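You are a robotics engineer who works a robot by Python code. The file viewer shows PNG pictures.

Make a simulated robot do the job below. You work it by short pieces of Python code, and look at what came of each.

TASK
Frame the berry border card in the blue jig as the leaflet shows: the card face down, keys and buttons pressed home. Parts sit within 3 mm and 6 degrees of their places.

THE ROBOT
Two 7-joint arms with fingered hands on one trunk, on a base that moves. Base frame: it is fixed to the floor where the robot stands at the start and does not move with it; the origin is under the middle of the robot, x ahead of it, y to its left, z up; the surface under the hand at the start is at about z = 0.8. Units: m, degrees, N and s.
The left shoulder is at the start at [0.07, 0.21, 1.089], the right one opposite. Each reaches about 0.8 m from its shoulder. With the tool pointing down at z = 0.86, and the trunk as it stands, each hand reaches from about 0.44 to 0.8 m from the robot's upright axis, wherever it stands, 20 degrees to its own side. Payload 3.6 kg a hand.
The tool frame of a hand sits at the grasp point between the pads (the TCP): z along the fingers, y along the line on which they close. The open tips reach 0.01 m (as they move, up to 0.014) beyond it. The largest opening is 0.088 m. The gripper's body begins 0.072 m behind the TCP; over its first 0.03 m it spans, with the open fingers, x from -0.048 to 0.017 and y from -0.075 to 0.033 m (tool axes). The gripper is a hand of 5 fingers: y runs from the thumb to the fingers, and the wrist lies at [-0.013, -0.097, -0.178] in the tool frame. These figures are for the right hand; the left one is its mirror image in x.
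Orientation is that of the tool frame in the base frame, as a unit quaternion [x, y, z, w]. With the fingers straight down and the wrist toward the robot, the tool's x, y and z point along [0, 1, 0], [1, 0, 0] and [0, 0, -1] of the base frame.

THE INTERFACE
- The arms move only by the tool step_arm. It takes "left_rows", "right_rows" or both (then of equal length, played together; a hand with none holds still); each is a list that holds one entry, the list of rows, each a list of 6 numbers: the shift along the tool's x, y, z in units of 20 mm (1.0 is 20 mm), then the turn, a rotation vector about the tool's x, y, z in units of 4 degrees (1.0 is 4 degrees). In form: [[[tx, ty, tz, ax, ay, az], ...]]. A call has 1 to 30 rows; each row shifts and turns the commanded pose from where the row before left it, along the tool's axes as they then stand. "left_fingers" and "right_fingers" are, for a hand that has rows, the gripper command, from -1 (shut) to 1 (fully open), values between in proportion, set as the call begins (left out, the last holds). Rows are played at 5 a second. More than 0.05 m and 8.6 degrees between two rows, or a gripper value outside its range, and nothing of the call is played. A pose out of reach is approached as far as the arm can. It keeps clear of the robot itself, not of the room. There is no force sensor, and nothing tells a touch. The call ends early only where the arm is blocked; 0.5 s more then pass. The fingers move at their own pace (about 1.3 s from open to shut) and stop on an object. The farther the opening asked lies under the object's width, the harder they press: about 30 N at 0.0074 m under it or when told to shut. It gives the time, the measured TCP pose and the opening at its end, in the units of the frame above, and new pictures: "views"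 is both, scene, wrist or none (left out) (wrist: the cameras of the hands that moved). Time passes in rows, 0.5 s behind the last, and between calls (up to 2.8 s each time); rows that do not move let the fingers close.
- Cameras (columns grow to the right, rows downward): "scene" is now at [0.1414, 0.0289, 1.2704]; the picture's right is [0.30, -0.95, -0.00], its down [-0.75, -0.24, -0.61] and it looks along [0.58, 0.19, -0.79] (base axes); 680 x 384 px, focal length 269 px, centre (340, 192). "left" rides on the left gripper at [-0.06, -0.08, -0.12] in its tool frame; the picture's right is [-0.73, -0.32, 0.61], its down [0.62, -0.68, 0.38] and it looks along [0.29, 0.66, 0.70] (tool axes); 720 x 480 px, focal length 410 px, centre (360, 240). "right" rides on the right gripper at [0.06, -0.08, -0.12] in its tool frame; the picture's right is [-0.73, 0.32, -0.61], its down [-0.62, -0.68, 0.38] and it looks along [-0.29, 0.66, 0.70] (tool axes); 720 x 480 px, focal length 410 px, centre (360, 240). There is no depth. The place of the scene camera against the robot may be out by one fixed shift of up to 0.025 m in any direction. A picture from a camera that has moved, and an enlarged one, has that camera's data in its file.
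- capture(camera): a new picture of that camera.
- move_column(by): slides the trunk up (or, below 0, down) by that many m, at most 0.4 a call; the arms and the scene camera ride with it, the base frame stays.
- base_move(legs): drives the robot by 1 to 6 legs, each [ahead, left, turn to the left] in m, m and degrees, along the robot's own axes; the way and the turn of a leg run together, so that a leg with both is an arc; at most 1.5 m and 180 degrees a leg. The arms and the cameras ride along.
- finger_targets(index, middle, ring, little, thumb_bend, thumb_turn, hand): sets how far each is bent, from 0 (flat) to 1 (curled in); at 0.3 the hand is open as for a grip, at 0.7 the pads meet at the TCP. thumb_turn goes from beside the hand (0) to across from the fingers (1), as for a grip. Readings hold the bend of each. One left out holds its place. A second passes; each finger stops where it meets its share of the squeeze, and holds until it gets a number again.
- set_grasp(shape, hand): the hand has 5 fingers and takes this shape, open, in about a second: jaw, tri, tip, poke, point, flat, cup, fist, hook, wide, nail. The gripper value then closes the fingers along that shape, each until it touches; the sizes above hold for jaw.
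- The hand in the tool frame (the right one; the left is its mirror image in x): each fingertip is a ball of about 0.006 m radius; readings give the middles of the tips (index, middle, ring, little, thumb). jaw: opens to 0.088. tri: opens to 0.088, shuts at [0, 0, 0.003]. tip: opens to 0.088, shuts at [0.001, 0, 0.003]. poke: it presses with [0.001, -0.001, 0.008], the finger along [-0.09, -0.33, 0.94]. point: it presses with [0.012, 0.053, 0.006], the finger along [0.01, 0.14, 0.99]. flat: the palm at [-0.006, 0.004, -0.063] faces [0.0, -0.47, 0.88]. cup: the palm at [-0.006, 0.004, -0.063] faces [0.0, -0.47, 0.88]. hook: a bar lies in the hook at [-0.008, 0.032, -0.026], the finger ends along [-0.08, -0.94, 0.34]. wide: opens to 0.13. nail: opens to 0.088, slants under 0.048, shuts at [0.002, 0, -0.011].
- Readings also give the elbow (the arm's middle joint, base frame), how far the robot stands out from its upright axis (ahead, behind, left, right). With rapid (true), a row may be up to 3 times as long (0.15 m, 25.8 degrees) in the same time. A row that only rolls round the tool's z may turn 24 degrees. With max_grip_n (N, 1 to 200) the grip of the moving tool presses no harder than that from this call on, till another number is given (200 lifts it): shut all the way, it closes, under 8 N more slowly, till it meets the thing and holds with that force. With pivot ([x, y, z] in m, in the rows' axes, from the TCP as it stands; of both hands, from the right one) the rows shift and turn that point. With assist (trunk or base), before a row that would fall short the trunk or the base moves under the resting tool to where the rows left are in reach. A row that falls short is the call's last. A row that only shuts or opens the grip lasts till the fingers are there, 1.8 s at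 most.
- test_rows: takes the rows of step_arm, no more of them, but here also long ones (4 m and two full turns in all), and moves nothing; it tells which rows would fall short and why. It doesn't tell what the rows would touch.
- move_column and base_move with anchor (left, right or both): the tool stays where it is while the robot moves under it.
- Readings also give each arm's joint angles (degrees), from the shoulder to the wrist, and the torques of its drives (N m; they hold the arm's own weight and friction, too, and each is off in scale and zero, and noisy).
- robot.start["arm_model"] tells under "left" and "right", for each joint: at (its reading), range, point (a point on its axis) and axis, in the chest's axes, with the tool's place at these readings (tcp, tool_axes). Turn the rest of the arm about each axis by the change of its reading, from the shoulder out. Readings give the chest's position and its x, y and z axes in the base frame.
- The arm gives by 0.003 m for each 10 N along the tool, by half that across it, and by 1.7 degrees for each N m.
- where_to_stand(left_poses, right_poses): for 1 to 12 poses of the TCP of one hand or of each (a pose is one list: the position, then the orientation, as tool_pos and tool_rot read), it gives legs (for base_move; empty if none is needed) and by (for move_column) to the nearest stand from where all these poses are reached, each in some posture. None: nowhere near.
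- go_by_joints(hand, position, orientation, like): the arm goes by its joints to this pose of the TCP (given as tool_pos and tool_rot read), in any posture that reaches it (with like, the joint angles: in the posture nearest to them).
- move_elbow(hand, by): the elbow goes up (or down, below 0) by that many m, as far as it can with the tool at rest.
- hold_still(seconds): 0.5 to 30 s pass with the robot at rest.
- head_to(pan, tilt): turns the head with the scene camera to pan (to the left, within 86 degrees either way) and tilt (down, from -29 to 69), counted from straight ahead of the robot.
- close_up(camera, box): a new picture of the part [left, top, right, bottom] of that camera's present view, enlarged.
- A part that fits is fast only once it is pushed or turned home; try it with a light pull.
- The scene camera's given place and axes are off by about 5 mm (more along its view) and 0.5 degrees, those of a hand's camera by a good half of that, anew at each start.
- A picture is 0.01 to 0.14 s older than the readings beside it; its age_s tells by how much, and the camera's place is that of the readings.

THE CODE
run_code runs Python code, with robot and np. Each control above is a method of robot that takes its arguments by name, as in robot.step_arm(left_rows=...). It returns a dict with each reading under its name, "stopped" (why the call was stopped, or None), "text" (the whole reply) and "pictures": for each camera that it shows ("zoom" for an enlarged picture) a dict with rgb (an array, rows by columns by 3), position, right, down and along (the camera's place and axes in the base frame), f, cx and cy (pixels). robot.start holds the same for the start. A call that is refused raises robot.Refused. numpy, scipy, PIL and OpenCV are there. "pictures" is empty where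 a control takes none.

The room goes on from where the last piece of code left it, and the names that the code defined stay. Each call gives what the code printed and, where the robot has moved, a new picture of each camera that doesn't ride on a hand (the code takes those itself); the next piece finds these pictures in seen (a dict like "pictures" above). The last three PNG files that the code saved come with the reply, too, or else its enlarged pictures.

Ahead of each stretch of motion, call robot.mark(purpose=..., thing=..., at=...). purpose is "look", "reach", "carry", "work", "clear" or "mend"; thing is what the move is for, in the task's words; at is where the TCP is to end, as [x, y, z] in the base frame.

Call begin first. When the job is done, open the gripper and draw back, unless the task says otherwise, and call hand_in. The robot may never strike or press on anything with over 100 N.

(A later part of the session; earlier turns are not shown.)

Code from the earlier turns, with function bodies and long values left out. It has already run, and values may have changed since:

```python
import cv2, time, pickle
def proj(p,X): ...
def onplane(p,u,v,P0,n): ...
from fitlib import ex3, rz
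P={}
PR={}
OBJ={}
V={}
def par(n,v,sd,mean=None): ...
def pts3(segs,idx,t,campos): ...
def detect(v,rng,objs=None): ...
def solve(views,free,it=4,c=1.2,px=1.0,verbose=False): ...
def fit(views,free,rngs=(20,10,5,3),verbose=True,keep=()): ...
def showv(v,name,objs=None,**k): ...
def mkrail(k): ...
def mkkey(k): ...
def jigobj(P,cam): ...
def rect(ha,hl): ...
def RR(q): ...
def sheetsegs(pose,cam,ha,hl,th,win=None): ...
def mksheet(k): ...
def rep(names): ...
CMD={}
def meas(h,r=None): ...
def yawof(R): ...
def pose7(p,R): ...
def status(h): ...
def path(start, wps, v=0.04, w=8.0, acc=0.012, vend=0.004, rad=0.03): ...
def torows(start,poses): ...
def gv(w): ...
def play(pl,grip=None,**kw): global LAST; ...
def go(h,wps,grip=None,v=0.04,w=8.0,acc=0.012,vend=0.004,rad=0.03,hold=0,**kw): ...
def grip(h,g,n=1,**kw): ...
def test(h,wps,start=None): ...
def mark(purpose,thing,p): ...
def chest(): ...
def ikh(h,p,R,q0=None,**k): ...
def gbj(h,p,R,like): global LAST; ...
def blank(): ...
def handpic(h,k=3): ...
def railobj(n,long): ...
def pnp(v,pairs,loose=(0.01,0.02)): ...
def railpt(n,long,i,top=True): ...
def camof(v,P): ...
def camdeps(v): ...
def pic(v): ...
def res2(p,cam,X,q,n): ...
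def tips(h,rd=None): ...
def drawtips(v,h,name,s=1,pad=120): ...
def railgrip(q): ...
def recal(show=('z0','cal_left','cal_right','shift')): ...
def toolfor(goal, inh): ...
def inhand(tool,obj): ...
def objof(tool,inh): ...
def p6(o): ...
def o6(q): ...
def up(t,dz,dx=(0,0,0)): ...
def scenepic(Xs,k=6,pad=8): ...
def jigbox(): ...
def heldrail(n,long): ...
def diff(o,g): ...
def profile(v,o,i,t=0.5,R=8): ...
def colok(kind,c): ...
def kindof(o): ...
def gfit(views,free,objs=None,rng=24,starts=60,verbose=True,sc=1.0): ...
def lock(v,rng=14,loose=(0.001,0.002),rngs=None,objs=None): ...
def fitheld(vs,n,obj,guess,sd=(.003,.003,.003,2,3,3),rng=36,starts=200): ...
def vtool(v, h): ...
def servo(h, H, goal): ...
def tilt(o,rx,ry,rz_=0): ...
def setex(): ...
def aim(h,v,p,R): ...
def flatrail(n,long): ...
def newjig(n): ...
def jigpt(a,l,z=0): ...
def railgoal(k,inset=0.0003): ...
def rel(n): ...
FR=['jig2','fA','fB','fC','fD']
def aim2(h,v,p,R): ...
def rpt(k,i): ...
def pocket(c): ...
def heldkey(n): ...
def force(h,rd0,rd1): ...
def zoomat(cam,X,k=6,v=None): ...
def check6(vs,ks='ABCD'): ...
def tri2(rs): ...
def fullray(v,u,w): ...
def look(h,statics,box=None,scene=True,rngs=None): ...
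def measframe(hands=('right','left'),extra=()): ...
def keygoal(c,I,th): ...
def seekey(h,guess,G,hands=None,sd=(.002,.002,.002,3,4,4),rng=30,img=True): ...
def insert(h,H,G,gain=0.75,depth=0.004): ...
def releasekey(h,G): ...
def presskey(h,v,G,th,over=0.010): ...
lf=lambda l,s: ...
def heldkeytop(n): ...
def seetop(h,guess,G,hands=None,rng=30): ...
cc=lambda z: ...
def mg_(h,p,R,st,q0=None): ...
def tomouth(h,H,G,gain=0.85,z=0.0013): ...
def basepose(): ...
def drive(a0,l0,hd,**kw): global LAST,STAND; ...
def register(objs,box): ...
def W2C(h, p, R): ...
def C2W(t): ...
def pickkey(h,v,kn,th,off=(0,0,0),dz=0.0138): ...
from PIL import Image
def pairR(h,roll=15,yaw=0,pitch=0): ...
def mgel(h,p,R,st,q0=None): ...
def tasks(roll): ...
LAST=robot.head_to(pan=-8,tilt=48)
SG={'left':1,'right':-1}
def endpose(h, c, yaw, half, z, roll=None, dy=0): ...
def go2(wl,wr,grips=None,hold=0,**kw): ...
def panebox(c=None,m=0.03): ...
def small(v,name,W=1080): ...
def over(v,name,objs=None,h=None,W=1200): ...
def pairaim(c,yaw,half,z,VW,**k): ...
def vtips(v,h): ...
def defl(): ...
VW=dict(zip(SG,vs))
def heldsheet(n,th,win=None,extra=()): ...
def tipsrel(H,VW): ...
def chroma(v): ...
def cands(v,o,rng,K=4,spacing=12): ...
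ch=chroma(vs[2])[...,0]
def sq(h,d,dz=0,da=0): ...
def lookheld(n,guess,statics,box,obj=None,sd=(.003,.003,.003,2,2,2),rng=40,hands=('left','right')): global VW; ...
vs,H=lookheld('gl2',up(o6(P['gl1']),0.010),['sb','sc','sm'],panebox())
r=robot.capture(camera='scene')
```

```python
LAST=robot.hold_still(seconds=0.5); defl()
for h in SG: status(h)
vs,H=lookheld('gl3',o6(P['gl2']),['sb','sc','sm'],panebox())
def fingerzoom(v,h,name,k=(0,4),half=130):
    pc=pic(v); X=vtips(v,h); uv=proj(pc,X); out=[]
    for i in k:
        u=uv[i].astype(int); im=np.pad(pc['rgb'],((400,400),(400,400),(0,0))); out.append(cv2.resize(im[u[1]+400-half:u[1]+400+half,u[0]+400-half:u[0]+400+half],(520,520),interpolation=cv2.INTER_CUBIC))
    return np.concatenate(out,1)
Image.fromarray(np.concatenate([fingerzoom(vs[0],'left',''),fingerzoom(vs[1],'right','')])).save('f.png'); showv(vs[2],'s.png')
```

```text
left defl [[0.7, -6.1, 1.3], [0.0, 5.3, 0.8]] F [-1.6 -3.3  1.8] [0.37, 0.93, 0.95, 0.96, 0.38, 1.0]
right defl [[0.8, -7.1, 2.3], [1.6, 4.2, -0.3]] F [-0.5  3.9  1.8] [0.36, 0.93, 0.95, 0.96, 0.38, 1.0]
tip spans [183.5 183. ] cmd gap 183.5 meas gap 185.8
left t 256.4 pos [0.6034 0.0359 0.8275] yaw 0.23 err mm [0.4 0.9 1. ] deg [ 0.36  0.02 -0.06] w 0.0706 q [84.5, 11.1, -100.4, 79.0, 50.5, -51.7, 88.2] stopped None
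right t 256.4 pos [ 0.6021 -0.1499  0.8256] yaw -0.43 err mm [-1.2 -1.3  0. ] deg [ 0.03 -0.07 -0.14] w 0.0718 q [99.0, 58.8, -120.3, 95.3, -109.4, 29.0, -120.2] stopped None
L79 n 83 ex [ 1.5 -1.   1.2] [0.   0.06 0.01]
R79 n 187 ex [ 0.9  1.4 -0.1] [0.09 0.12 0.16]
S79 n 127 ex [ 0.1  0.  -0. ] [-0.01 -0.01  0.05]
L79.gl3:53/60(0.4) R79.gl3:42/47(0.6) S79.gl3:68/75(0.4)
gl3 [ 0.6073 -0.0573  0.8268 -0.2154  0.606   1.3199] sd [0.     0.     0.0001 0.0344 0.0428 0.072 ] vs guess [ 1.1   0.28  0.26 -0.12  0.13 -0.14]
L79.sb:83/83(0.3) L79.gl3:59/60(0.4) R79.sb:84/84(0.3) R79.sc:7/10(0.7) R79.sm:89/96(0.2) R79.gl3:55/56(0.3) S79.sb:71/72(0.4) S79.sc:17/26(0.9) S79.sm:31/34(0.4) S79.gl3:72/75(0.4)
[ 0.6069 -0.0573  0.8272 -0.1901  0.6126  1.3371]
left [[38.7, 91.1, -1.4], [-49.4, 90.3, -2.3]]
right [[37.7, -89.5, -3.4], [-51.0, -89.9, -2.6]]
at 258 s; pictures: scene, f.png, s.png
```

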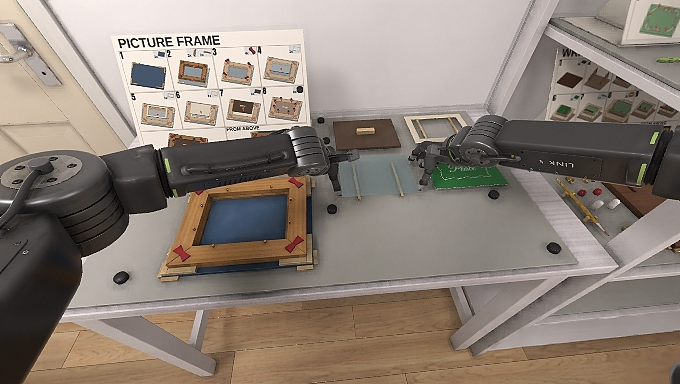

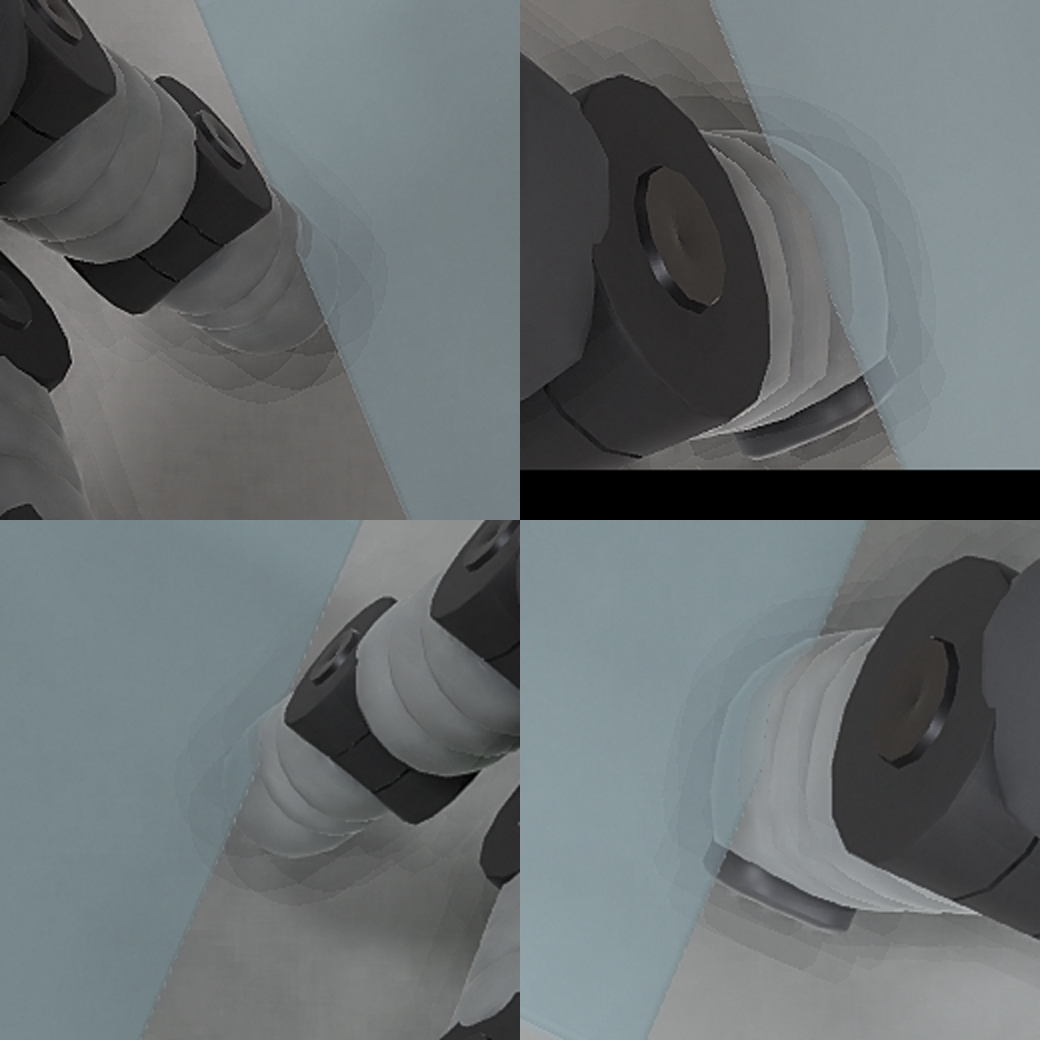

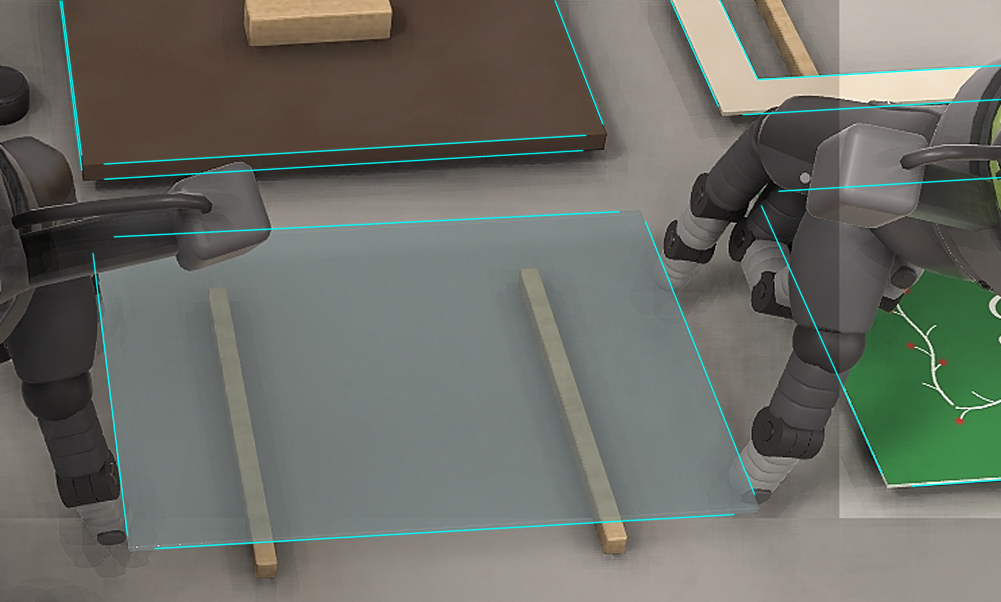

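```python
def rebate():
    A,Bq,C,D=[P['f'+k] for k in 'ABCD']
    return np.array([(C[0]+D[0])/2,(A[1]+Bq[1])/2])
for k in 'ABCD': print(k,P['f'+k])
RC=rebate(); RTOP=0.8345; print(RC)
def moveheld(H,goal,hands=SG): return {h:servo(h,H,goal) for h in hands}
goal=(np.r_[RC,RTOP+0.022],rz(0.12)); Gm=moveheld(H,goal)
wl=[up(CMD['left'],0.040),up(Gm['left'],0.012),Gm['left']]; wr=[up(CMD['right'],0.040),up(Gm['right'],0.012),Gm['right']]
print(robot.test_rows(left_rows=[torows(CMD['left'],wl)],right_rows=[torows(CMD['right'],wr)])['text'][:200])
print(len(path(CMD['left'],wl,0.018,8,0.003,0.002,0.03)),len(path(CMD['right'],wr,0.018,8,0.003,0.002,0.03)))
def rigid(s0,s1,wps_obj,**pk):
    # both hands follow one path of the held sheet
    ps=path(s0,wps_obj,**pk); out={h:[] for h in SG}
    for q in ps:
        for h in SG: out[h].append(servo(h,s0,q))
    return out
pl=rigid(H,None,[up(H,0.040),up(goal,0.012),goal],v=0.018,acc=0.003,vend=0.002,rad=0.03)
print(len(pl['left']))
```

```text
A [  0.5074   0.3623 -89.9042]
B [ 0.5084  0.1113 90.1059]
C [0.4043 0.2363 0.2312]
D [   0.6108    0.2368 -179.6739]
[0.5075 0.2368]
every row is in reach
left fingertips at the last pose, as now bent (base frame): [[0.457, 0.441, 0.853], [0.408, 0.452, 0.889], [0.401, 0.466, 0.892], [0.398, 0.475, 0.894], [0.372, 0.422, 0.852]]
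ri
24 24
24
at 260 s; pictures: scene
```

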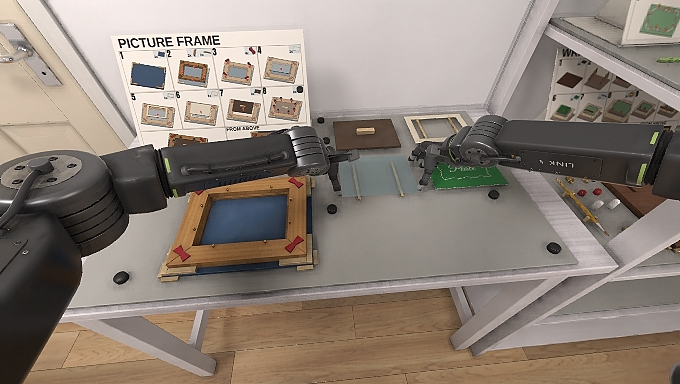

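```python
mark('carry','clear pane',goal[0])
play({h:pl[h]+[pl[h][-1]] for h in SG}); defl()
vs,H=lookheld('gl4',goal,FR,jigbox())
over(vs[0],'l.png',h='left'); over(vs[1],'r.png',h='right'); showv(vs[2],'s.png')
```

```text
left t 265.2 pos [0.5045 0.3303 0.8545] yaw 0.59 err mm [ 1.4  1.2 -0.2] deg [-0.04 -0.13 -0.03] w 0.0718 q [90.9, 67.9, -105.4, 116.9, 56.2, -39.8, 68.4] stopped None
right t 265.2 pos [0.5042 0.1469 0.8561] yaw -0.07 err mm [-0.3  1.3  0.3] deg [-0.01 -0.04 -0.09] w 0.0705 q [95.6, 23.4, -109.1, 111.7, -136.3, 63.7, -66.0] stopped None
left defl [[-1.1, -6.6, 1.5], [-0.1, 4.7, 0.5]] F [-2.6 -5.6 -4.2] [0.36, 0.93, 0.95, 0.96, 0.38, 1.0]
right defl [[-0.5, -8.8, 1.9], [1.6, 4.2, -0.3]] F [-1.4  1.1  4.2] [0.38, 0.93, 0.95, 0.96, 0.38, 1.0]
tip spans [180.7 180.7] cmd gap 183.5 meas gap 183.4
L80 n 68 ex [ 0.7  0.9 -1.5] [-0.33 -0.15  0.12]
R80 n 101 ex [1.1 2.1 0.2] [-0.11  0.12  0.  ]
S80 n 384 ex [ 0.1 -0.  -0.1] [-0.01 -0.05  0.05]
L80.gl4:54/60(0.8) R80.gl4:34/60(1.1) S80.gl4:53/88(0.9)
gl4 [ 0.5091  0.2394  0.8579 -0.1026 -1.1808  0.1121] sd [0.     0.     0.0001 0.023  0.0394 0.0647] vs guess [ 1.55  2.58  1.42 -0.22 -1.18  0.11]
L80.jig2:20/28(0.6) L80.fA:3/3(0.6) L80.fB:1/3(3.7) L80.fC:16/17(0.5) L80.fD:20/24(0.6) L80.gl4:55/60(0.3) R80.jig2:16/26(0.9) R80.fA:6/6(0.9) R80.fB:22/23(0.9) R80.fC:23/23(0.7) R80.fD:19/26(0.9) R80.gl4:61/64(0.4) S80.jig2:117/126(0.5) S80.fA:49/64(0.3) S80.fB:52/57(0.4) S80.fC:115/134(0.2) S80.fD:24/25(0.8) S80.gl4:52/87(1.0)
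[ 0.5088  0.2395  0.8583 -0.0034 -1.0958  0.236 ]
left [[38.4, 89.0, -4.9], [-49.8, 89.6, -6.8]]
right [[36.3, -90.6, -6.3], [-50.7, -89.8, -5.9]]
at 267 s; pictures: scene, l.png, r.png, s.png
```

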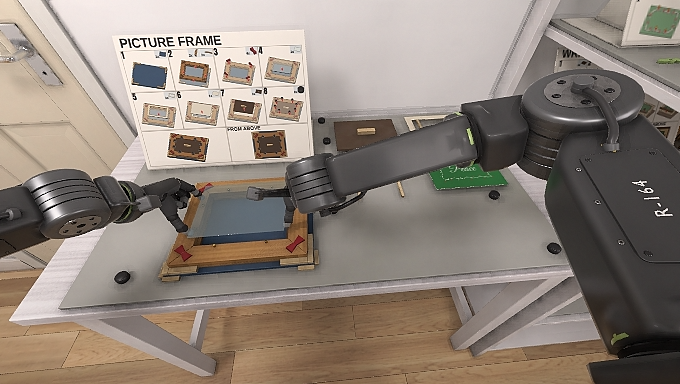

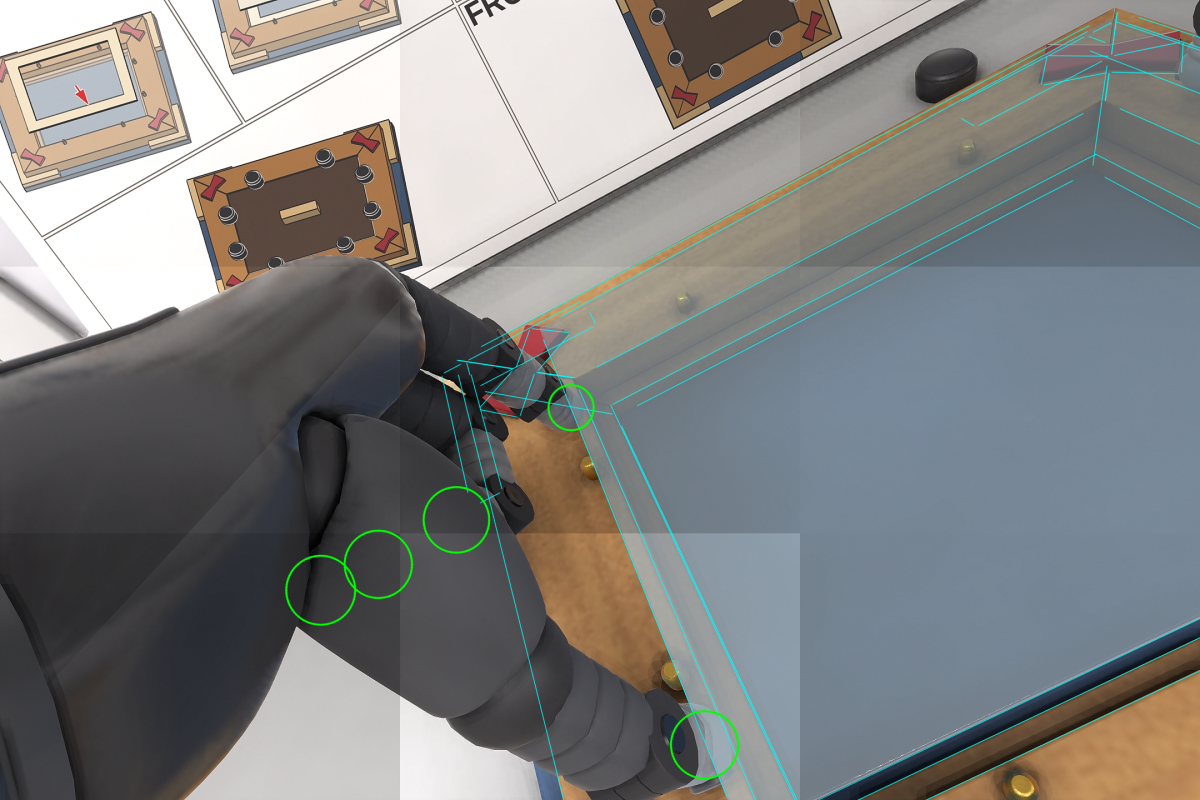

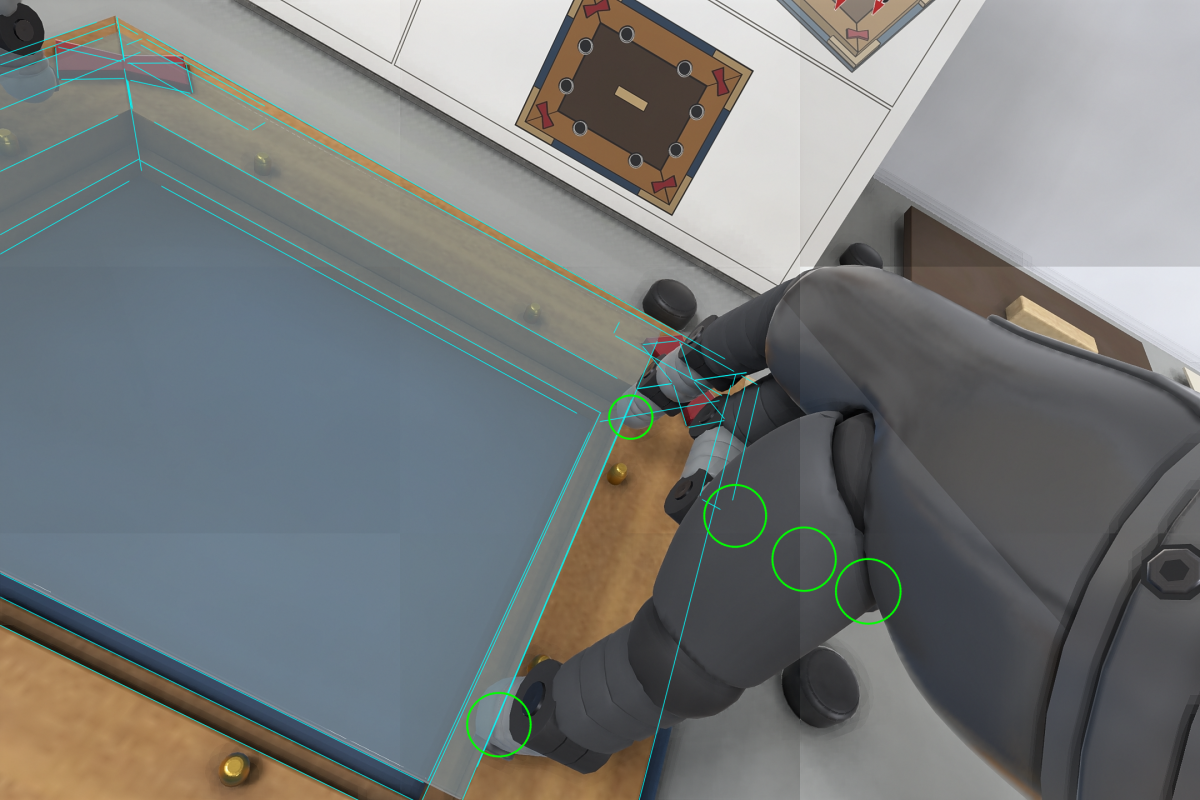

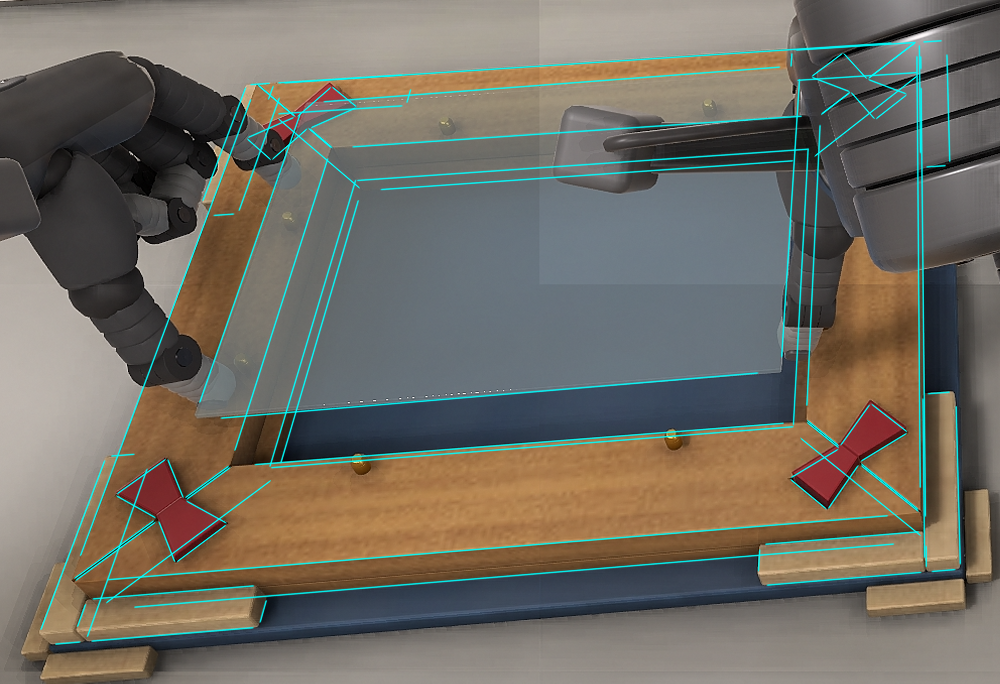

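```python
def tipz(VW): return {h:vtips(VW[h],h)[[0,4],2] for h in VW}
print(tipz(VW))
tz=np.mean([z.mean() for z in tipz(VW).values()])
goal=(np.r_[RC,H[0][2]-(tz-(RTOP+0.0115))],rz(0.12)@ex3(np.radians([-0.4,0,0]))); Gm=moveheld(H,goal)
for h in SG: Gm[h]=(Gm[h][0]+[0,SG[h]*0.0015,0],Gm[h][1])
go2([Gm['left']],[Gm['right']],v=0.002,acc=0.001,vend=0.001,hold=1); defl()
vs,H=lookheld('gl5',up(goal,-0.002),FR,jigbox()); print(tipz(VW),'off',((H[0][:2]-RC)*1000).round(2))
over(vs[0],'l.png',h='left'); over(vs[1],'r.png',h='right'); showv(vs[2],'s.png')
```

```text
{'left': array([0.8516, 0.85  ]), 'right': array([0.8535, 0.8544])}
left t 271.3 pos [0.5028 0.3305 0.849 ] yaw 0.46 err mm [ 1.1  2.6 -0.5] deg [-0.3   0.29 -0.27] w 0.0688 q [90.1, 67.6, -105.4, 117.2, 54.5, -40.0, 69.5] stopped None
right t 271.3 pos [0.5021 0.1425 0.8493] yaw 0.12 err mm [-1.3  1.1  1. ] deg [-0.35  0.29 -0.02] w 0.0695 q [94.5, 24.2, -109.6, 112.3, -138.1, 63.1, -65.3] stopped None
left defl [[-1.2, -7.4, 0.9], [-2.2, 5.4, 0.7]] F [-3.  -3.2 -3.7] [0.38, 0.93, 0.95, 0.96, 0.38, 0.99]
right defl [[0.0, -6.3, 1.1], [2.2, 4.3, 0.2]] F [-1.9 -3.1  5.2] [0.36, 0.93, 0.95, 0.96, 0.38, 0.99]
tip spans [184.9 182.7] cmd gap 186.5 meas gap 188.0
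L81 n 107 ex [ 3.1 -2.5 -3.5] [ 0.08 -0.16  0.07]
R81 n 106 ex [ 2.1  1.5 -1.2] [-0.32 -0.15  0.34]
S81 n 376 ex [ 0.  -0.1 -0.1] [-0.02 -0.06  0.04]
L81.gl5:36/53(0.6) R81.gl5:32/47(0.8) S81.gl5:62/86(0.7)
gl5 [0.5067 0.2353 0.8512 0.0891 1.1319 1.5615] sd [0.     0.     0.0001 0.0231 0.061  0.0723] vs guess [-0.87 -1.56  1.28 -0.03  1.53  1.56]
L81.jig2:29/39(0.3) L81.fA:17/19(0.6) L81.fB:15/15(0.5) L81.fC:12/18(0.5) L81.fD:22/25(0.4) L81.gl5:37/54(0.6) R81.jig2:28/39(0.8) R81.fA:16/16(0.9) R81.fB:7/7(0.6) R81.fC:17/24(0.7) R81.fD:24/31(0.4) R81.gl5:34/48(0.7) S81.jig2:114/122(0.5) S81.fA:48/61(0.4) S81.fB:47/53(0.4) S81.fC:116/135(0.4) S81.fD:28/29(0.5) S81.gl5:63/86(0.5)
[0.5067 0.2353 0.851  0.0956 0.9911 1.4834]
left [[40.6, 90.3, -6.9], [-46.0, 89.1, -10.6]]
right [[40.4, -90.7, -1.3], [-48.9, -90.1, -4.2]]
{'left': array([0.8446, 0.8431]), 'right': array([0.847 , 0.8465])} off [-0.8  -1.48]
at 273 s; pictures: scene, l.png, r.png, s.png
```

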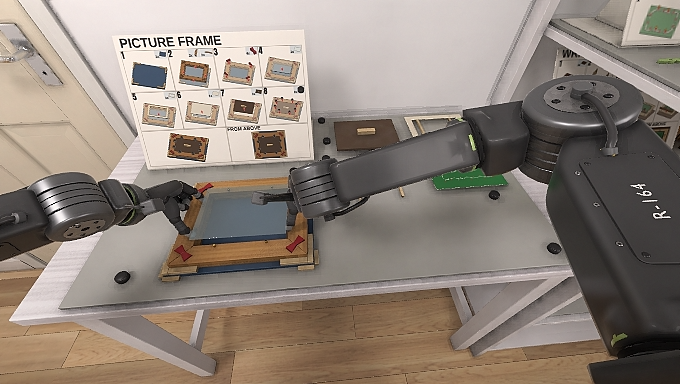

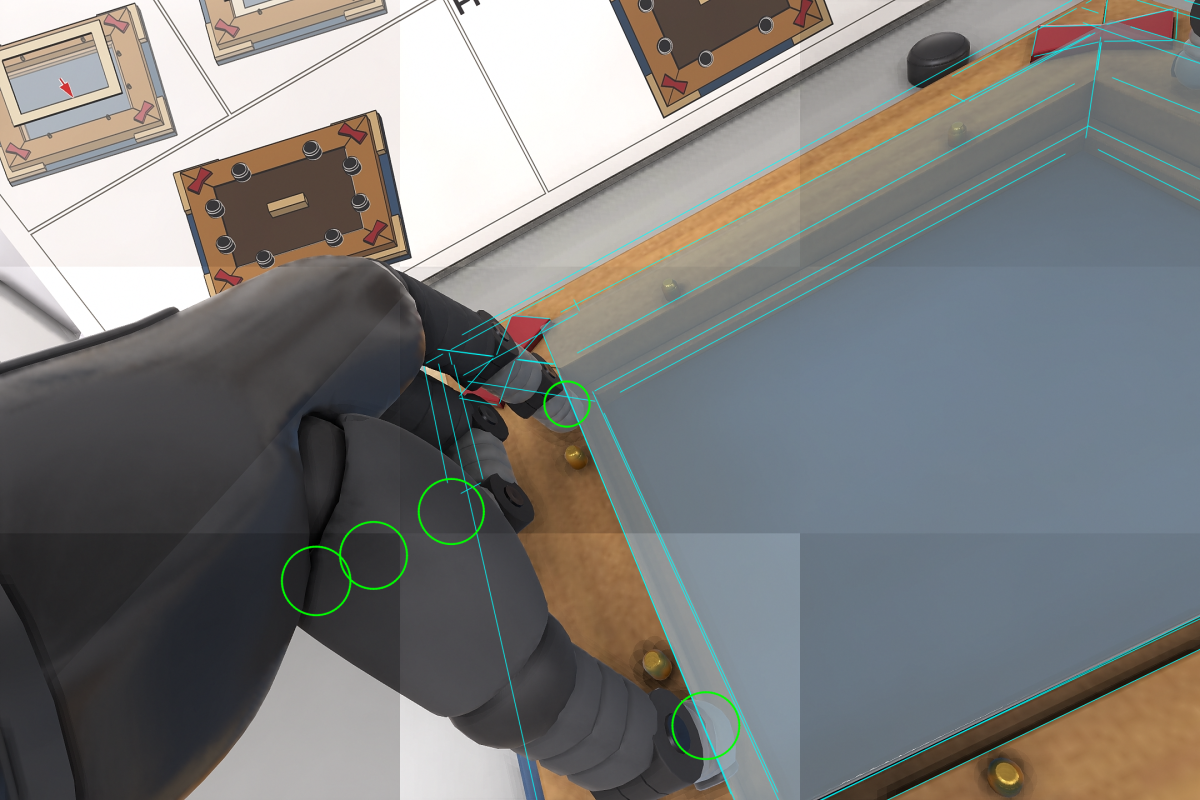

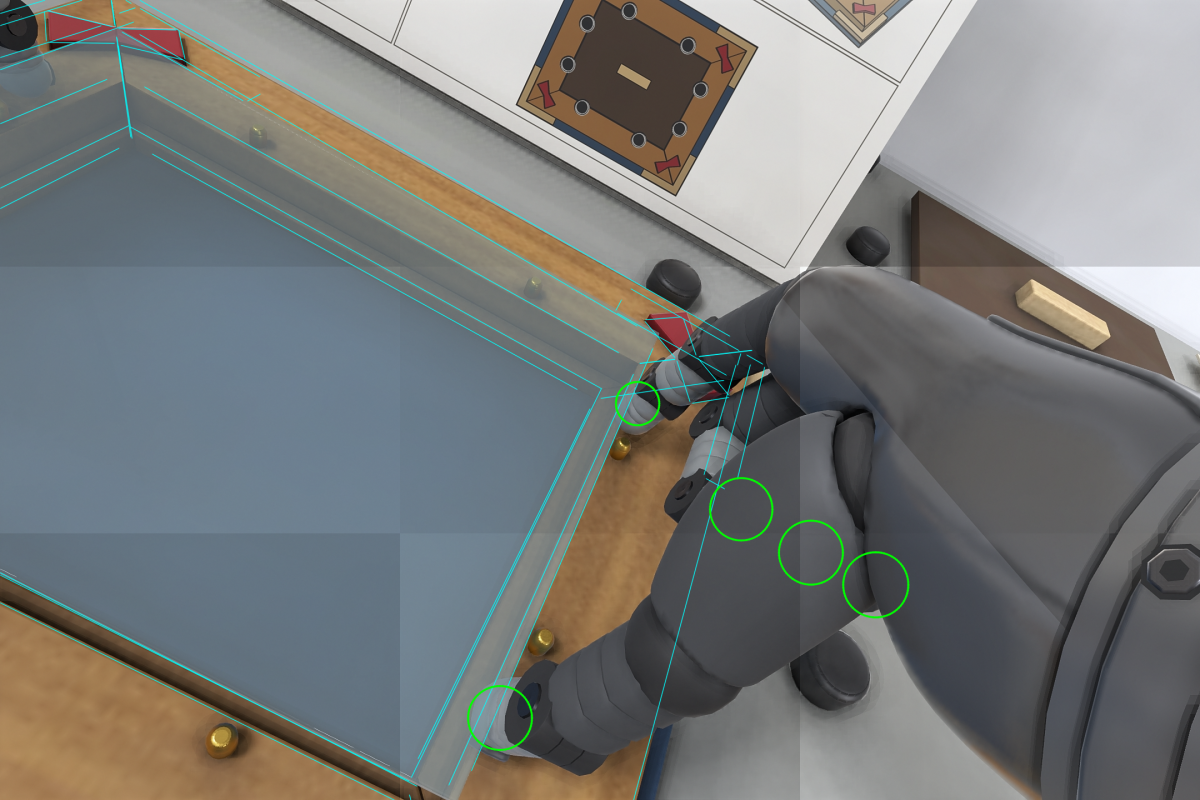

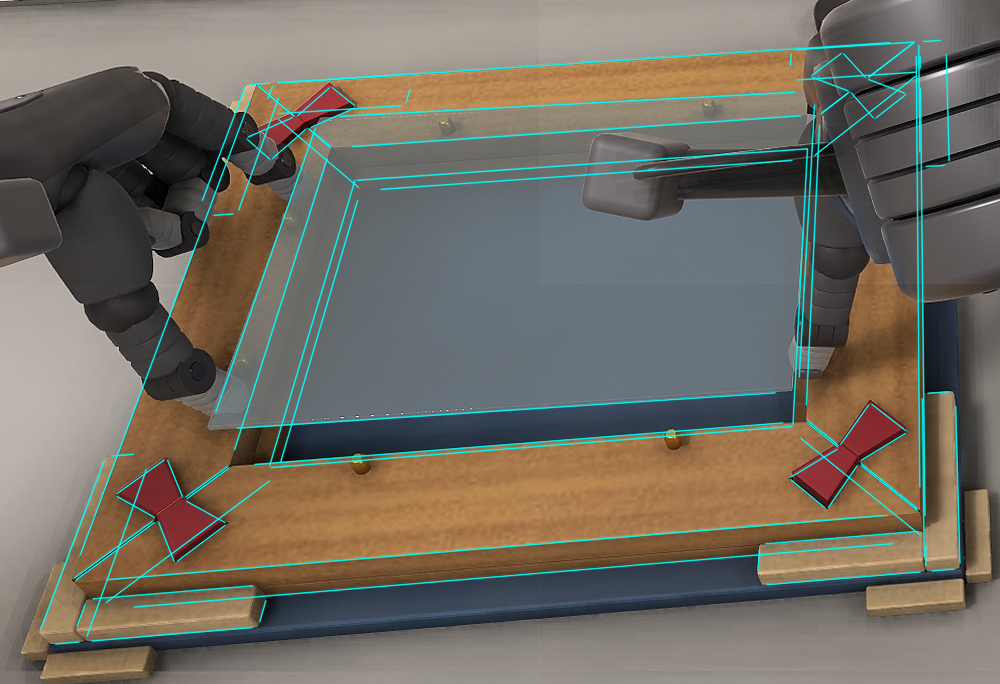

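```python
_k0=kindof
def kindof(o): return None if NOCOL[0] else _k0(o)
NOCOL=[True]
for v in vs[:2]:
    V[v]['objs']=[o for o in V[v]['objs'] if o!='gl5']
    PR['ex_'+v]=(np.zeros(6),np.array([.0015]*3+[.003]*3)); gfit([v],['ex_'+v],None,24,200); print(v,(P['ex_'+v][:3]*1000).round(1),np.degrees(P['ex_'+v][3:]).round(2))
    V[v]['objs'].append('gl5'); PR['ex_'+v]=(P['ex_'+v].copy(),np.array([.0005]*3+[.001]*3))
for g0 in ([0.5067,0.2353,0.851,0.1,1,1.5],[0.5075,0.2360,0.850,0.1,0,0],[0.506,0.2360,0.849,0.1,0.5,3]):
    par('gl5',g0,(.003,.003,.003,2,2,2)); gfit(vs,['gl5'],['gl5'],40,300,verbose=False); gfit(vs,['gl5']+['ex_'+v for v in vs],None,14,100); print(P['gl5'].round(4))
H=o6(P['gl5']); tipsrel(H,VW); print(tipz(VW))
def overchr(v,o,name,W=1200):
    pc=pic(v); ch=chroma(v)[...,0]; lo,hi=np.percentile(ch,[2,98]); im=np.repeat(np.clip((ch-lo)*255/(hi-lo),0,255).astype(np.uint8)[...,None],3,2).copy()
    for s in OBJ[o][1](P,pc['position']):
        if s is None: continue
        u=proj(pc,np.array([s[0],s[1]])); cv2.line(im,tuple((u[0]*16).astype(int).tolist()),tuple((u[1]*16).astype(int).tolist()),(255,0,0),1,cv2.LINE_AA,4)
    Image.fromarray(cv2.resize(im,(W,int(W*im.shape[0]/im.shape[1])),interpolation=cv2.INTER_AREA)).save(name)
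for v,n in zip(vs,'lrs'): overchr(v,'gl5',n+'.png')
```

```text
L81.jig2:33/75(1.5) L81.fA:62/90(0.7) L81.fB:37/52(0.8) L81.fC:19/19(0.5) L81.fD:126/143(0.4)
L81 [ 2.7 -2.2 -0.7] [ 0.05 -0.17  0.06]
R81.jig2:34/81(1.4) R81.fA:29/33(0.3) R81.fB:78/93(0.6) R81.fC:22/25(0.5) R81.fD:140/155(0.4)
R81 [1.6 1.9 0.2] [0.09 0.   0.04]
L81.jig2:33/76(1.5) L81.fA:63/91(0.6) L81.fB:41/52(0.8) L81.fC:19/19(0.5) L81.fD:127/143(0.4) L81.gl5:32/46(0.8) R81.jig2:35/84(1.4) R81.fA:36/46(0.4) R81.fB:68/94(0.7) R81.fC:22/25(0.6) R81.fD:138/155(0.4) R81.gl5:59/64(0.4) S81.jig2:148/175(0.5) S81.fA:89/114(0.3) S81.fB:65/86(0.5) S81.fC:117/136(0.4) S81.fD:99/116(0.5) S81.gl5:66/90(0.7)
[ 0.5061  0.236   0.8522 -0.2101  0.0379  1.1954]
L81.jig2:32/76(1.6) L81.fA:62/90(0.6) L81.fB:41/52(0.8) L81.fC:19/19(0.5) L81.fD:127/143(0.4) L81.gl5:32/46(0.8) R81.jig2:34/83(1.4) R81.fA:36/46(0.4) R81.fB:69/94(0.7) R81.fC:22/25(0.6) R81.fD:141/155(0.4) R81.gl5:59/64(0.4) S81.jig2:148/175(0.5) S81.fA:89/113(0.3) S81.fB:65/86(0.5) S81.fC:117/136(0.4) S81.fD:99/116(0.5) S81.gl5:66/90(0.7)
[ 0.5061  0.236   0.8522 -0.2098  0.0354  1.1897]
L81.jig2:33/78(1.5) L81.fA:62/90(0.6) L81.fB:40/52(0.8) L81.fC:19/19(0.5) L81.fD:128/143(0.4) L81.gl5:31/46(0.8) R81.jig2:34/81(1.4) R81.fA:37/46(0.4) R81.fB:69/94(0.7) R81.fC:22/25(0.6) R81.fD:138/154(0.4) R81.gl5:59/64(0.4) S81.jig2:149/175(0.5) S81.fA:89/113(0.3) S81.fB:65/86(0.5) S81.fC:117/136(0.4) S81.fD:99/116(0.5) S81.gl5:67/90(0.7)
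[ 0.5061  0.236   0.8522 -0.2124  0.032   1.1905]
left [[40.3, 90.1, -4.1], [-46.3, 88.6, -7.3]]
right [[40.6, -90.7, -3.3], [-48.7, -90.1, -5.5]]
{'left': array([0.8474, 0.8459]), 'right': array([0.848 , 0.8476])}
at 273 s; pictures: l.png, r.png, s.png
```

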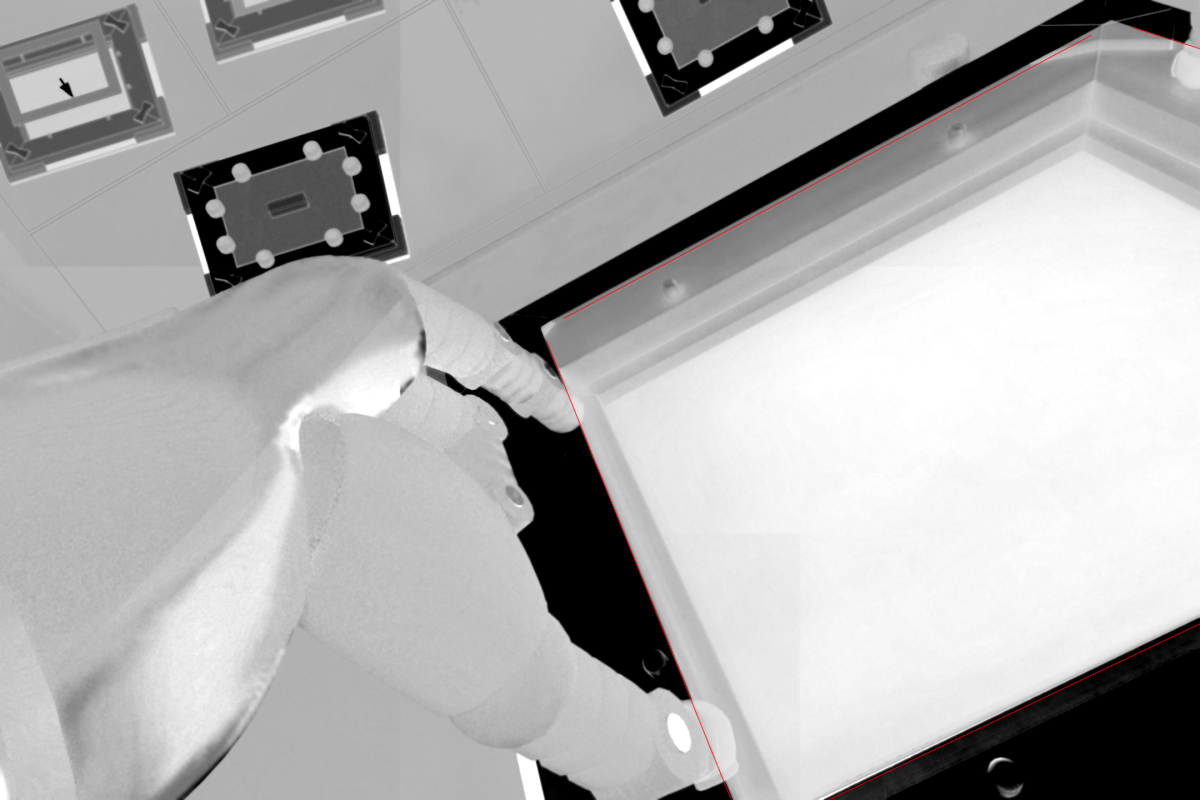

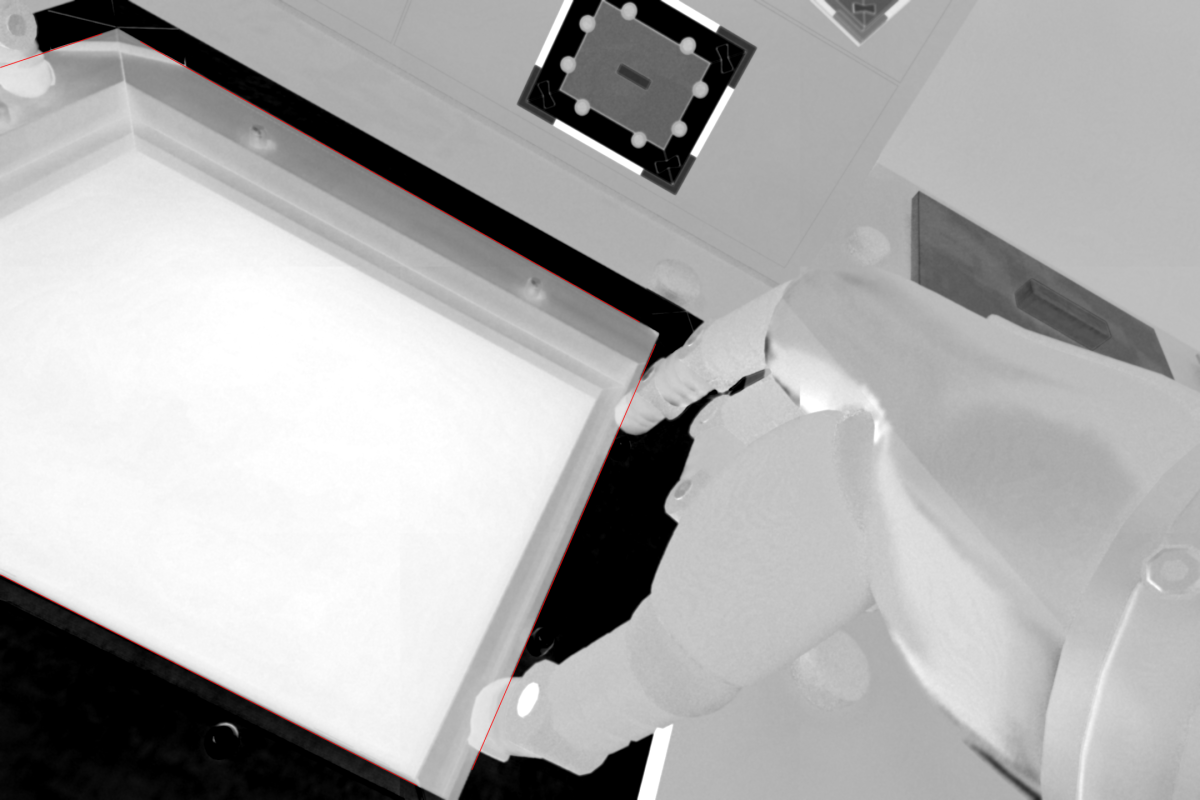

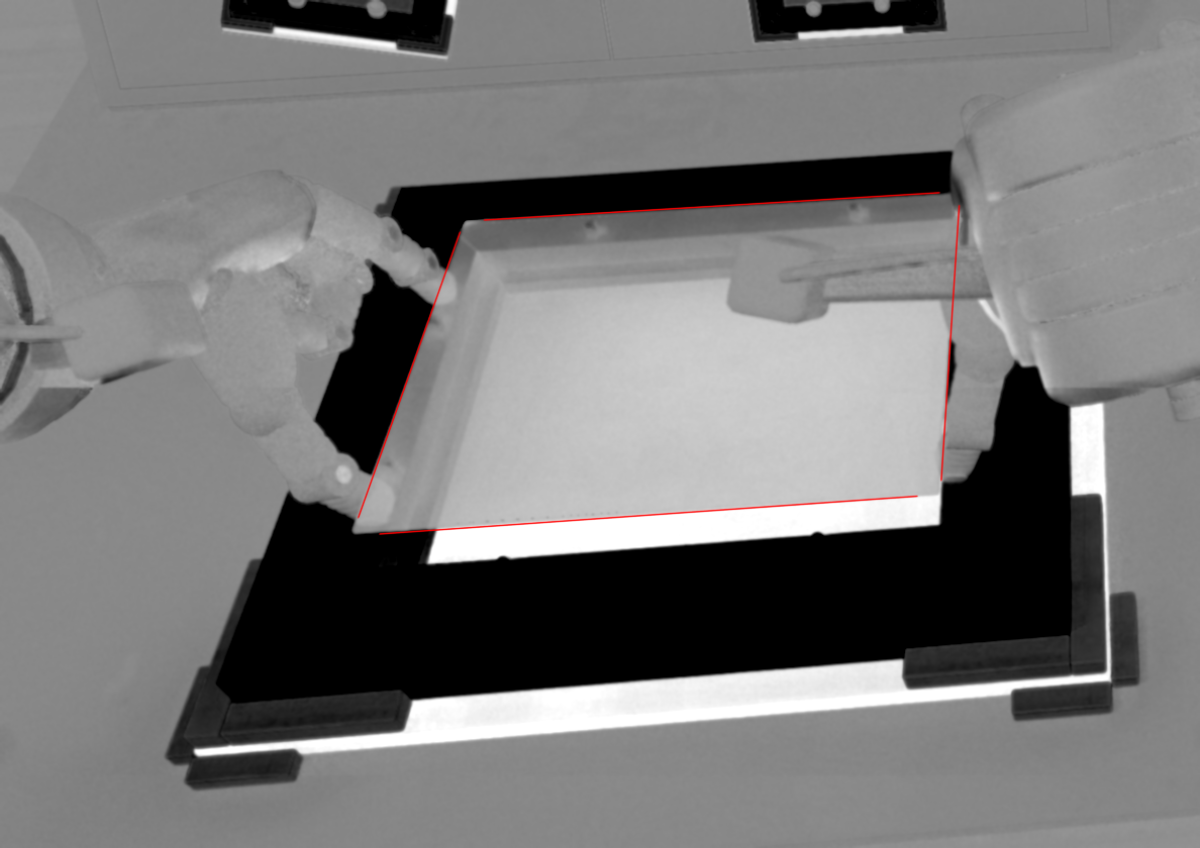

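```python
def corners(H,ha=0.0660,hl=0.0882): return H[0]+np.array([[a*ha,l*hl,0] for a,l in((1,1),(1,-1),(-1,-1),(-1,1))])@H[1].T
def offs(H):
    X=corners(H); Y=corners((np.r_[RC,RTOP],rz(0.12))); return ((X-Y)*1000).round(1).tolist()
for sc in (3.0,2.0,1.3):
    gfit(vs,['gl5']+['ex_'+v for v in vs],None,int(10*sc),40,sc=sc); print(P['gl5'].round(4),offs(o6(P['gl5'])))
H=o6(P['gl5']); tipsrel(H,VW); print(tipz(VW))
overchr(vs[0],'gl5','l.png')
```

```text
L81.jig2:32/75(1.4) L81.fA:57/89(0.6) L81.fB:38/53(1.0) L81.fC:10/19(1.1) L81.fD:116/140(0.6) L81.gl5:23/55(1.7) R81.jig2:37/93(1.6) R81.fA:36/44(0.5) R81.fB:77/90(0.6) R81.fC:21/25(0.4) R81.fD:139/156(0.6) R81.gl5:33/64(1.2) S81.jig2:147/175(0.4) S81.fA:89/115(0.4) S81.fB:63/87(0.7) S81.fC:115/137(0.6) S81.fD:99/117(0.4) S81.gl5:49/90(1.1)
[ 0.5065  0.236   0.8518 -0.3497  0.1333  0.8576] [[-0.3, -1.4, 16.5], [-1.8, -1.4, 16.1], [-1.7, -0.3, 18.1], [-0.3, -0.3, 18.5]]
L81.jig2:36/74(1.3) L81.fA:62/91(0.6) L81.fB:41/52(0.9) L81.fC:12/19(1.0) L81.fD:125/143(0.5) L81.gl5:23/48(1.2) R81.jig2:35/84(1.6) R81.fA:36/46(0.3) R81.fB:77/94(0.7) R81.fC:22/25(0.2) R81.fD:141/155(0.4) R81.gl5:46/64(0.9) S81.jig2:150/174(0.5) S81.fA:85/114(0.3) S81.fB:63/87(0.7) S81.fC:116/137(0.5) S81.fD:100/116(0.4) S81.gl5:53/90(0.7)
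[ 0.5064  0.236   0.852  -0.375   0.1652  1.0099] [[-0.4, -1.4, 16.6], [-1.9, -1.4, 16.1], [-1.9, -0.2, 18.4], [-0.3, -0.2, 18.9]]
L81.jig2:32/73(1.5) L81.fA:61/91(0.6) L81.fB:40/52(0.8) L81.fC:19/19(0.4) L81.fD:126/143(0.4) L81.gl5:24/44(0.9) R81.jig2:34/83(1.4) R81.fA:37/46(0.4) R81.fB:69/93(0.7) R81.fC:22/25(0.5) R81.fD:140/155(0.4) R81.gl5:57/64(0.4) S81.jig2:150/173(0.5) S81.fA:87/114(0.3) S81.fB:67/87(0.5) S81.fC:118/136(0.4) S81.fD:100/116(0.5) S81.gl5:68/90(0.6)
[ 0.5061  0.2361  0.8522 -0.2799  0.0402  1.2124] [[-0.8, -1.2, 16.3], [-2.0, -1.2, 16.2], [-2.0, -0.3, 19.0], [-0.8, -0.3, 19.1]]
left [[40.1, 90.2, -4.0], [-46.5, 88.6, -7.3]]
right [[40.6, -90.7, -3.3], [-48.7, -90.1, -5.6]]
{'left': array([0.8474, 0.8459]), 'right': array([0.8479, 0.8476])}
at 273 s; pictures: l.png
```

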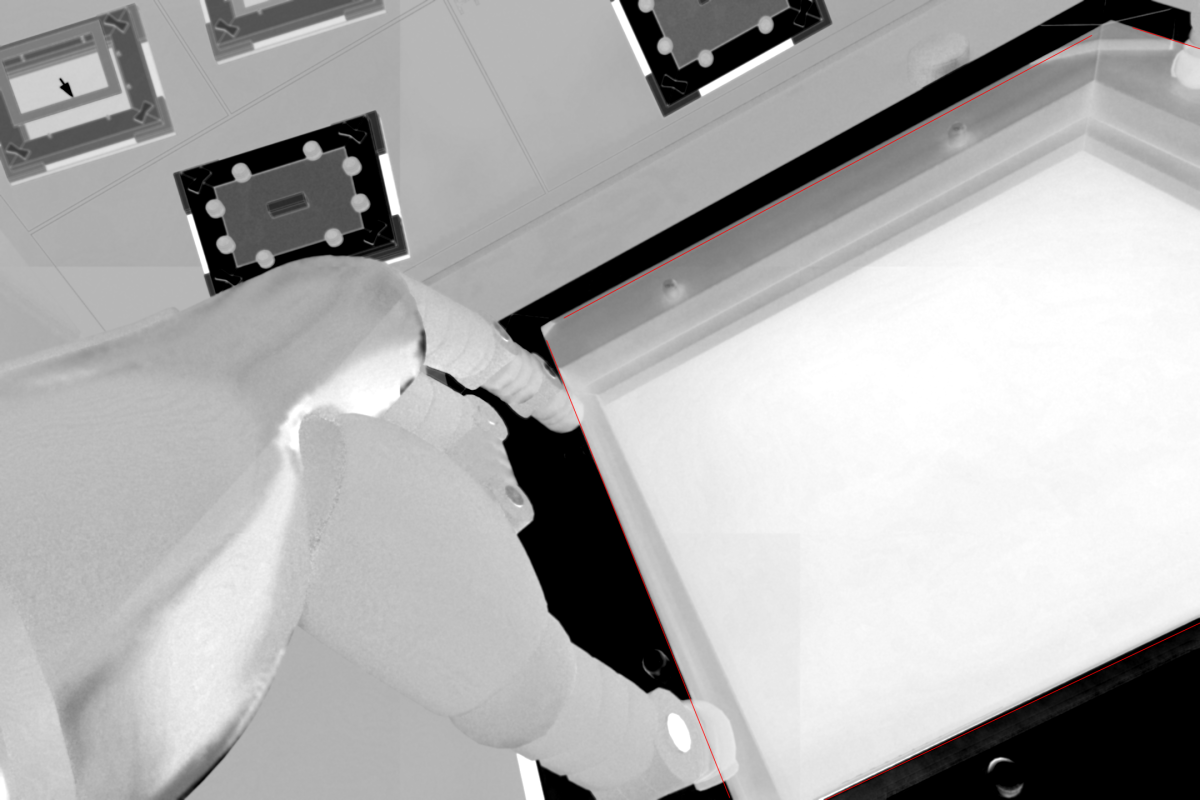

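```python
go2([up(CMD['left'],-0.002,(0.0007,0.0010,0))],[up(CMD['right'],-0.0028,(0.0022,0.0006,0))],v=0.0015,acc=0.001,vend=0.001,hold=1); defl()
def lookheld(n,guess,statics,box,obj=None,sd=(.003,.003,.003,2,2,2),rng=40,hands=('left','right')):
    global VW
    vs=look(list(hands),statics,box=box); VW=dict(zip(hands,vs))
    H=fitheld(vs,n,obj or heldsheet(n,0.0018,extra=(3.0,)),guess,sd=sd,rng=rng)
    for v in vs: PR['ex_'+v]=(P['ex_'+v].copy(),np.array([0.0002 if v[0]=='S' else 0.0007]*3+[0.0005 if v[0]=='S' else 0.0015]*3))
    for sc in (2.0,1.2): gfit(vs,[n]+['ex_'+v for v in vs],None,int(10*sc),40,sc=sc,verbose=sc<2)
    H=o6(P[n]); print(P[n].round(4)); tipsrel(H,VW); return vs,H
vs,H=lookheld('gl6',(H[0]+[0.0015,0.0008,-0.0025],H[1]),FR,jigbox()); print(tipz(VW),offs(H))
overchr(vs[0],'gl6','l.png'); overchr(vs[1],'gl6','r.png')
```

```text
left t 276.6 pos [0.5023 0.3306 0.8473] yaw 0.46 err mm [-0.1  1.7 -0.2] deg [-0.3   0.29 -0.27] w 0.0713 q [89.8, 67.6, -105.4, 116.9, 54.4, -39.7, 69.5] stopped None
right t 276.6 pos [0.5052 0.1446 0.8461] yaw 0.11 err mm [-0.4  2.6  0.6] deg [-0.28  0.21 -0.03] w 0.0711 q [94.2, 23.9, -109.8, 111.6, -138.3, 62.6, -65.5] stopped None
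left defl [[-1.0, -7.6, 0.8], [-2.2, 5.4, 0.7]] F [-3.9 -2.9 -3.6] [0.37, 0.93, 0.95, 0.96, 0.38, 0.99]
right defl [[1.3, -7.1, 1.0], [2.5, 5.8, -0.3]] F [-1.8 -2.4  5.2] [0.36, 0.93, 0.95, 0.96, 0.38, 1.0]
tip spans [182.  180.6] cmd gap 187.0 meas gap 186.0
L82 n 316 ex [ 1.8 -1.3  0.9] [ 0.08  0.04 -0.04]
R82 n 364 ex [ 2.6  1.1 -0.8] [0.09 0.04 0.1 ]
S82 n 572 ex [ 0.3 -0.2 -0.1] [-0.01 -0.04  0.05]
L82.gl6:24/59(1.4) R82.gl6:35/63(1.1) S82.gl6:77/87(0.3)
gl6 [0.5085 0.237  0.8499 0.0594 0.3479 1.3514] sd [0.     0.     0.0001 0.023  0.0351 0.0672] vs guess [0.83 0.14 0.26 0.34 0.31 0.14]
L82.jig2:32/72(1.4) L82.fA:60/87(0.8) L82.fB:34/48(0.9) L82.fC:15/18(0.6) L82.fD:130/143(0.4) L82.gl6:38/61(1.0) R82.jig2:45/91(1.3) R82.fA:37/42(0.4) R82.fB:70/92(0.7) R82.fC:23/23(0.7) R82.fD:141/154(0.5) R82.gl6:43/63(0.8) S82.jig2:150/174(0.5) S82.fA:89/115(0.4) S82.fB:64/88(0.6) S82.fC:118/136(0.4) S82.fD:96/113(0.4) S82.gl6:75/87(0.3)
[0.5085 0.237  0.8499 0.1271 0.3289 1.315 ]
left [[36.4, 90.0, -2.9], [-50.1, 88.9, -6.2]]
right [[40.8, -89.3, -4.1], [-46.2, -89.2, -6.2]]
{'left': array([0.8467, 0.8454]), 'right': array([0.8444, 0.8442])} [[1.0, 0.2, 14.4], [1.0, 0.2, 13.4], [1.0, 0.2, 16.4], [1.0, 0.2, 17.4]]
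at 279 s; pictures: scene, l.png, r.png
```

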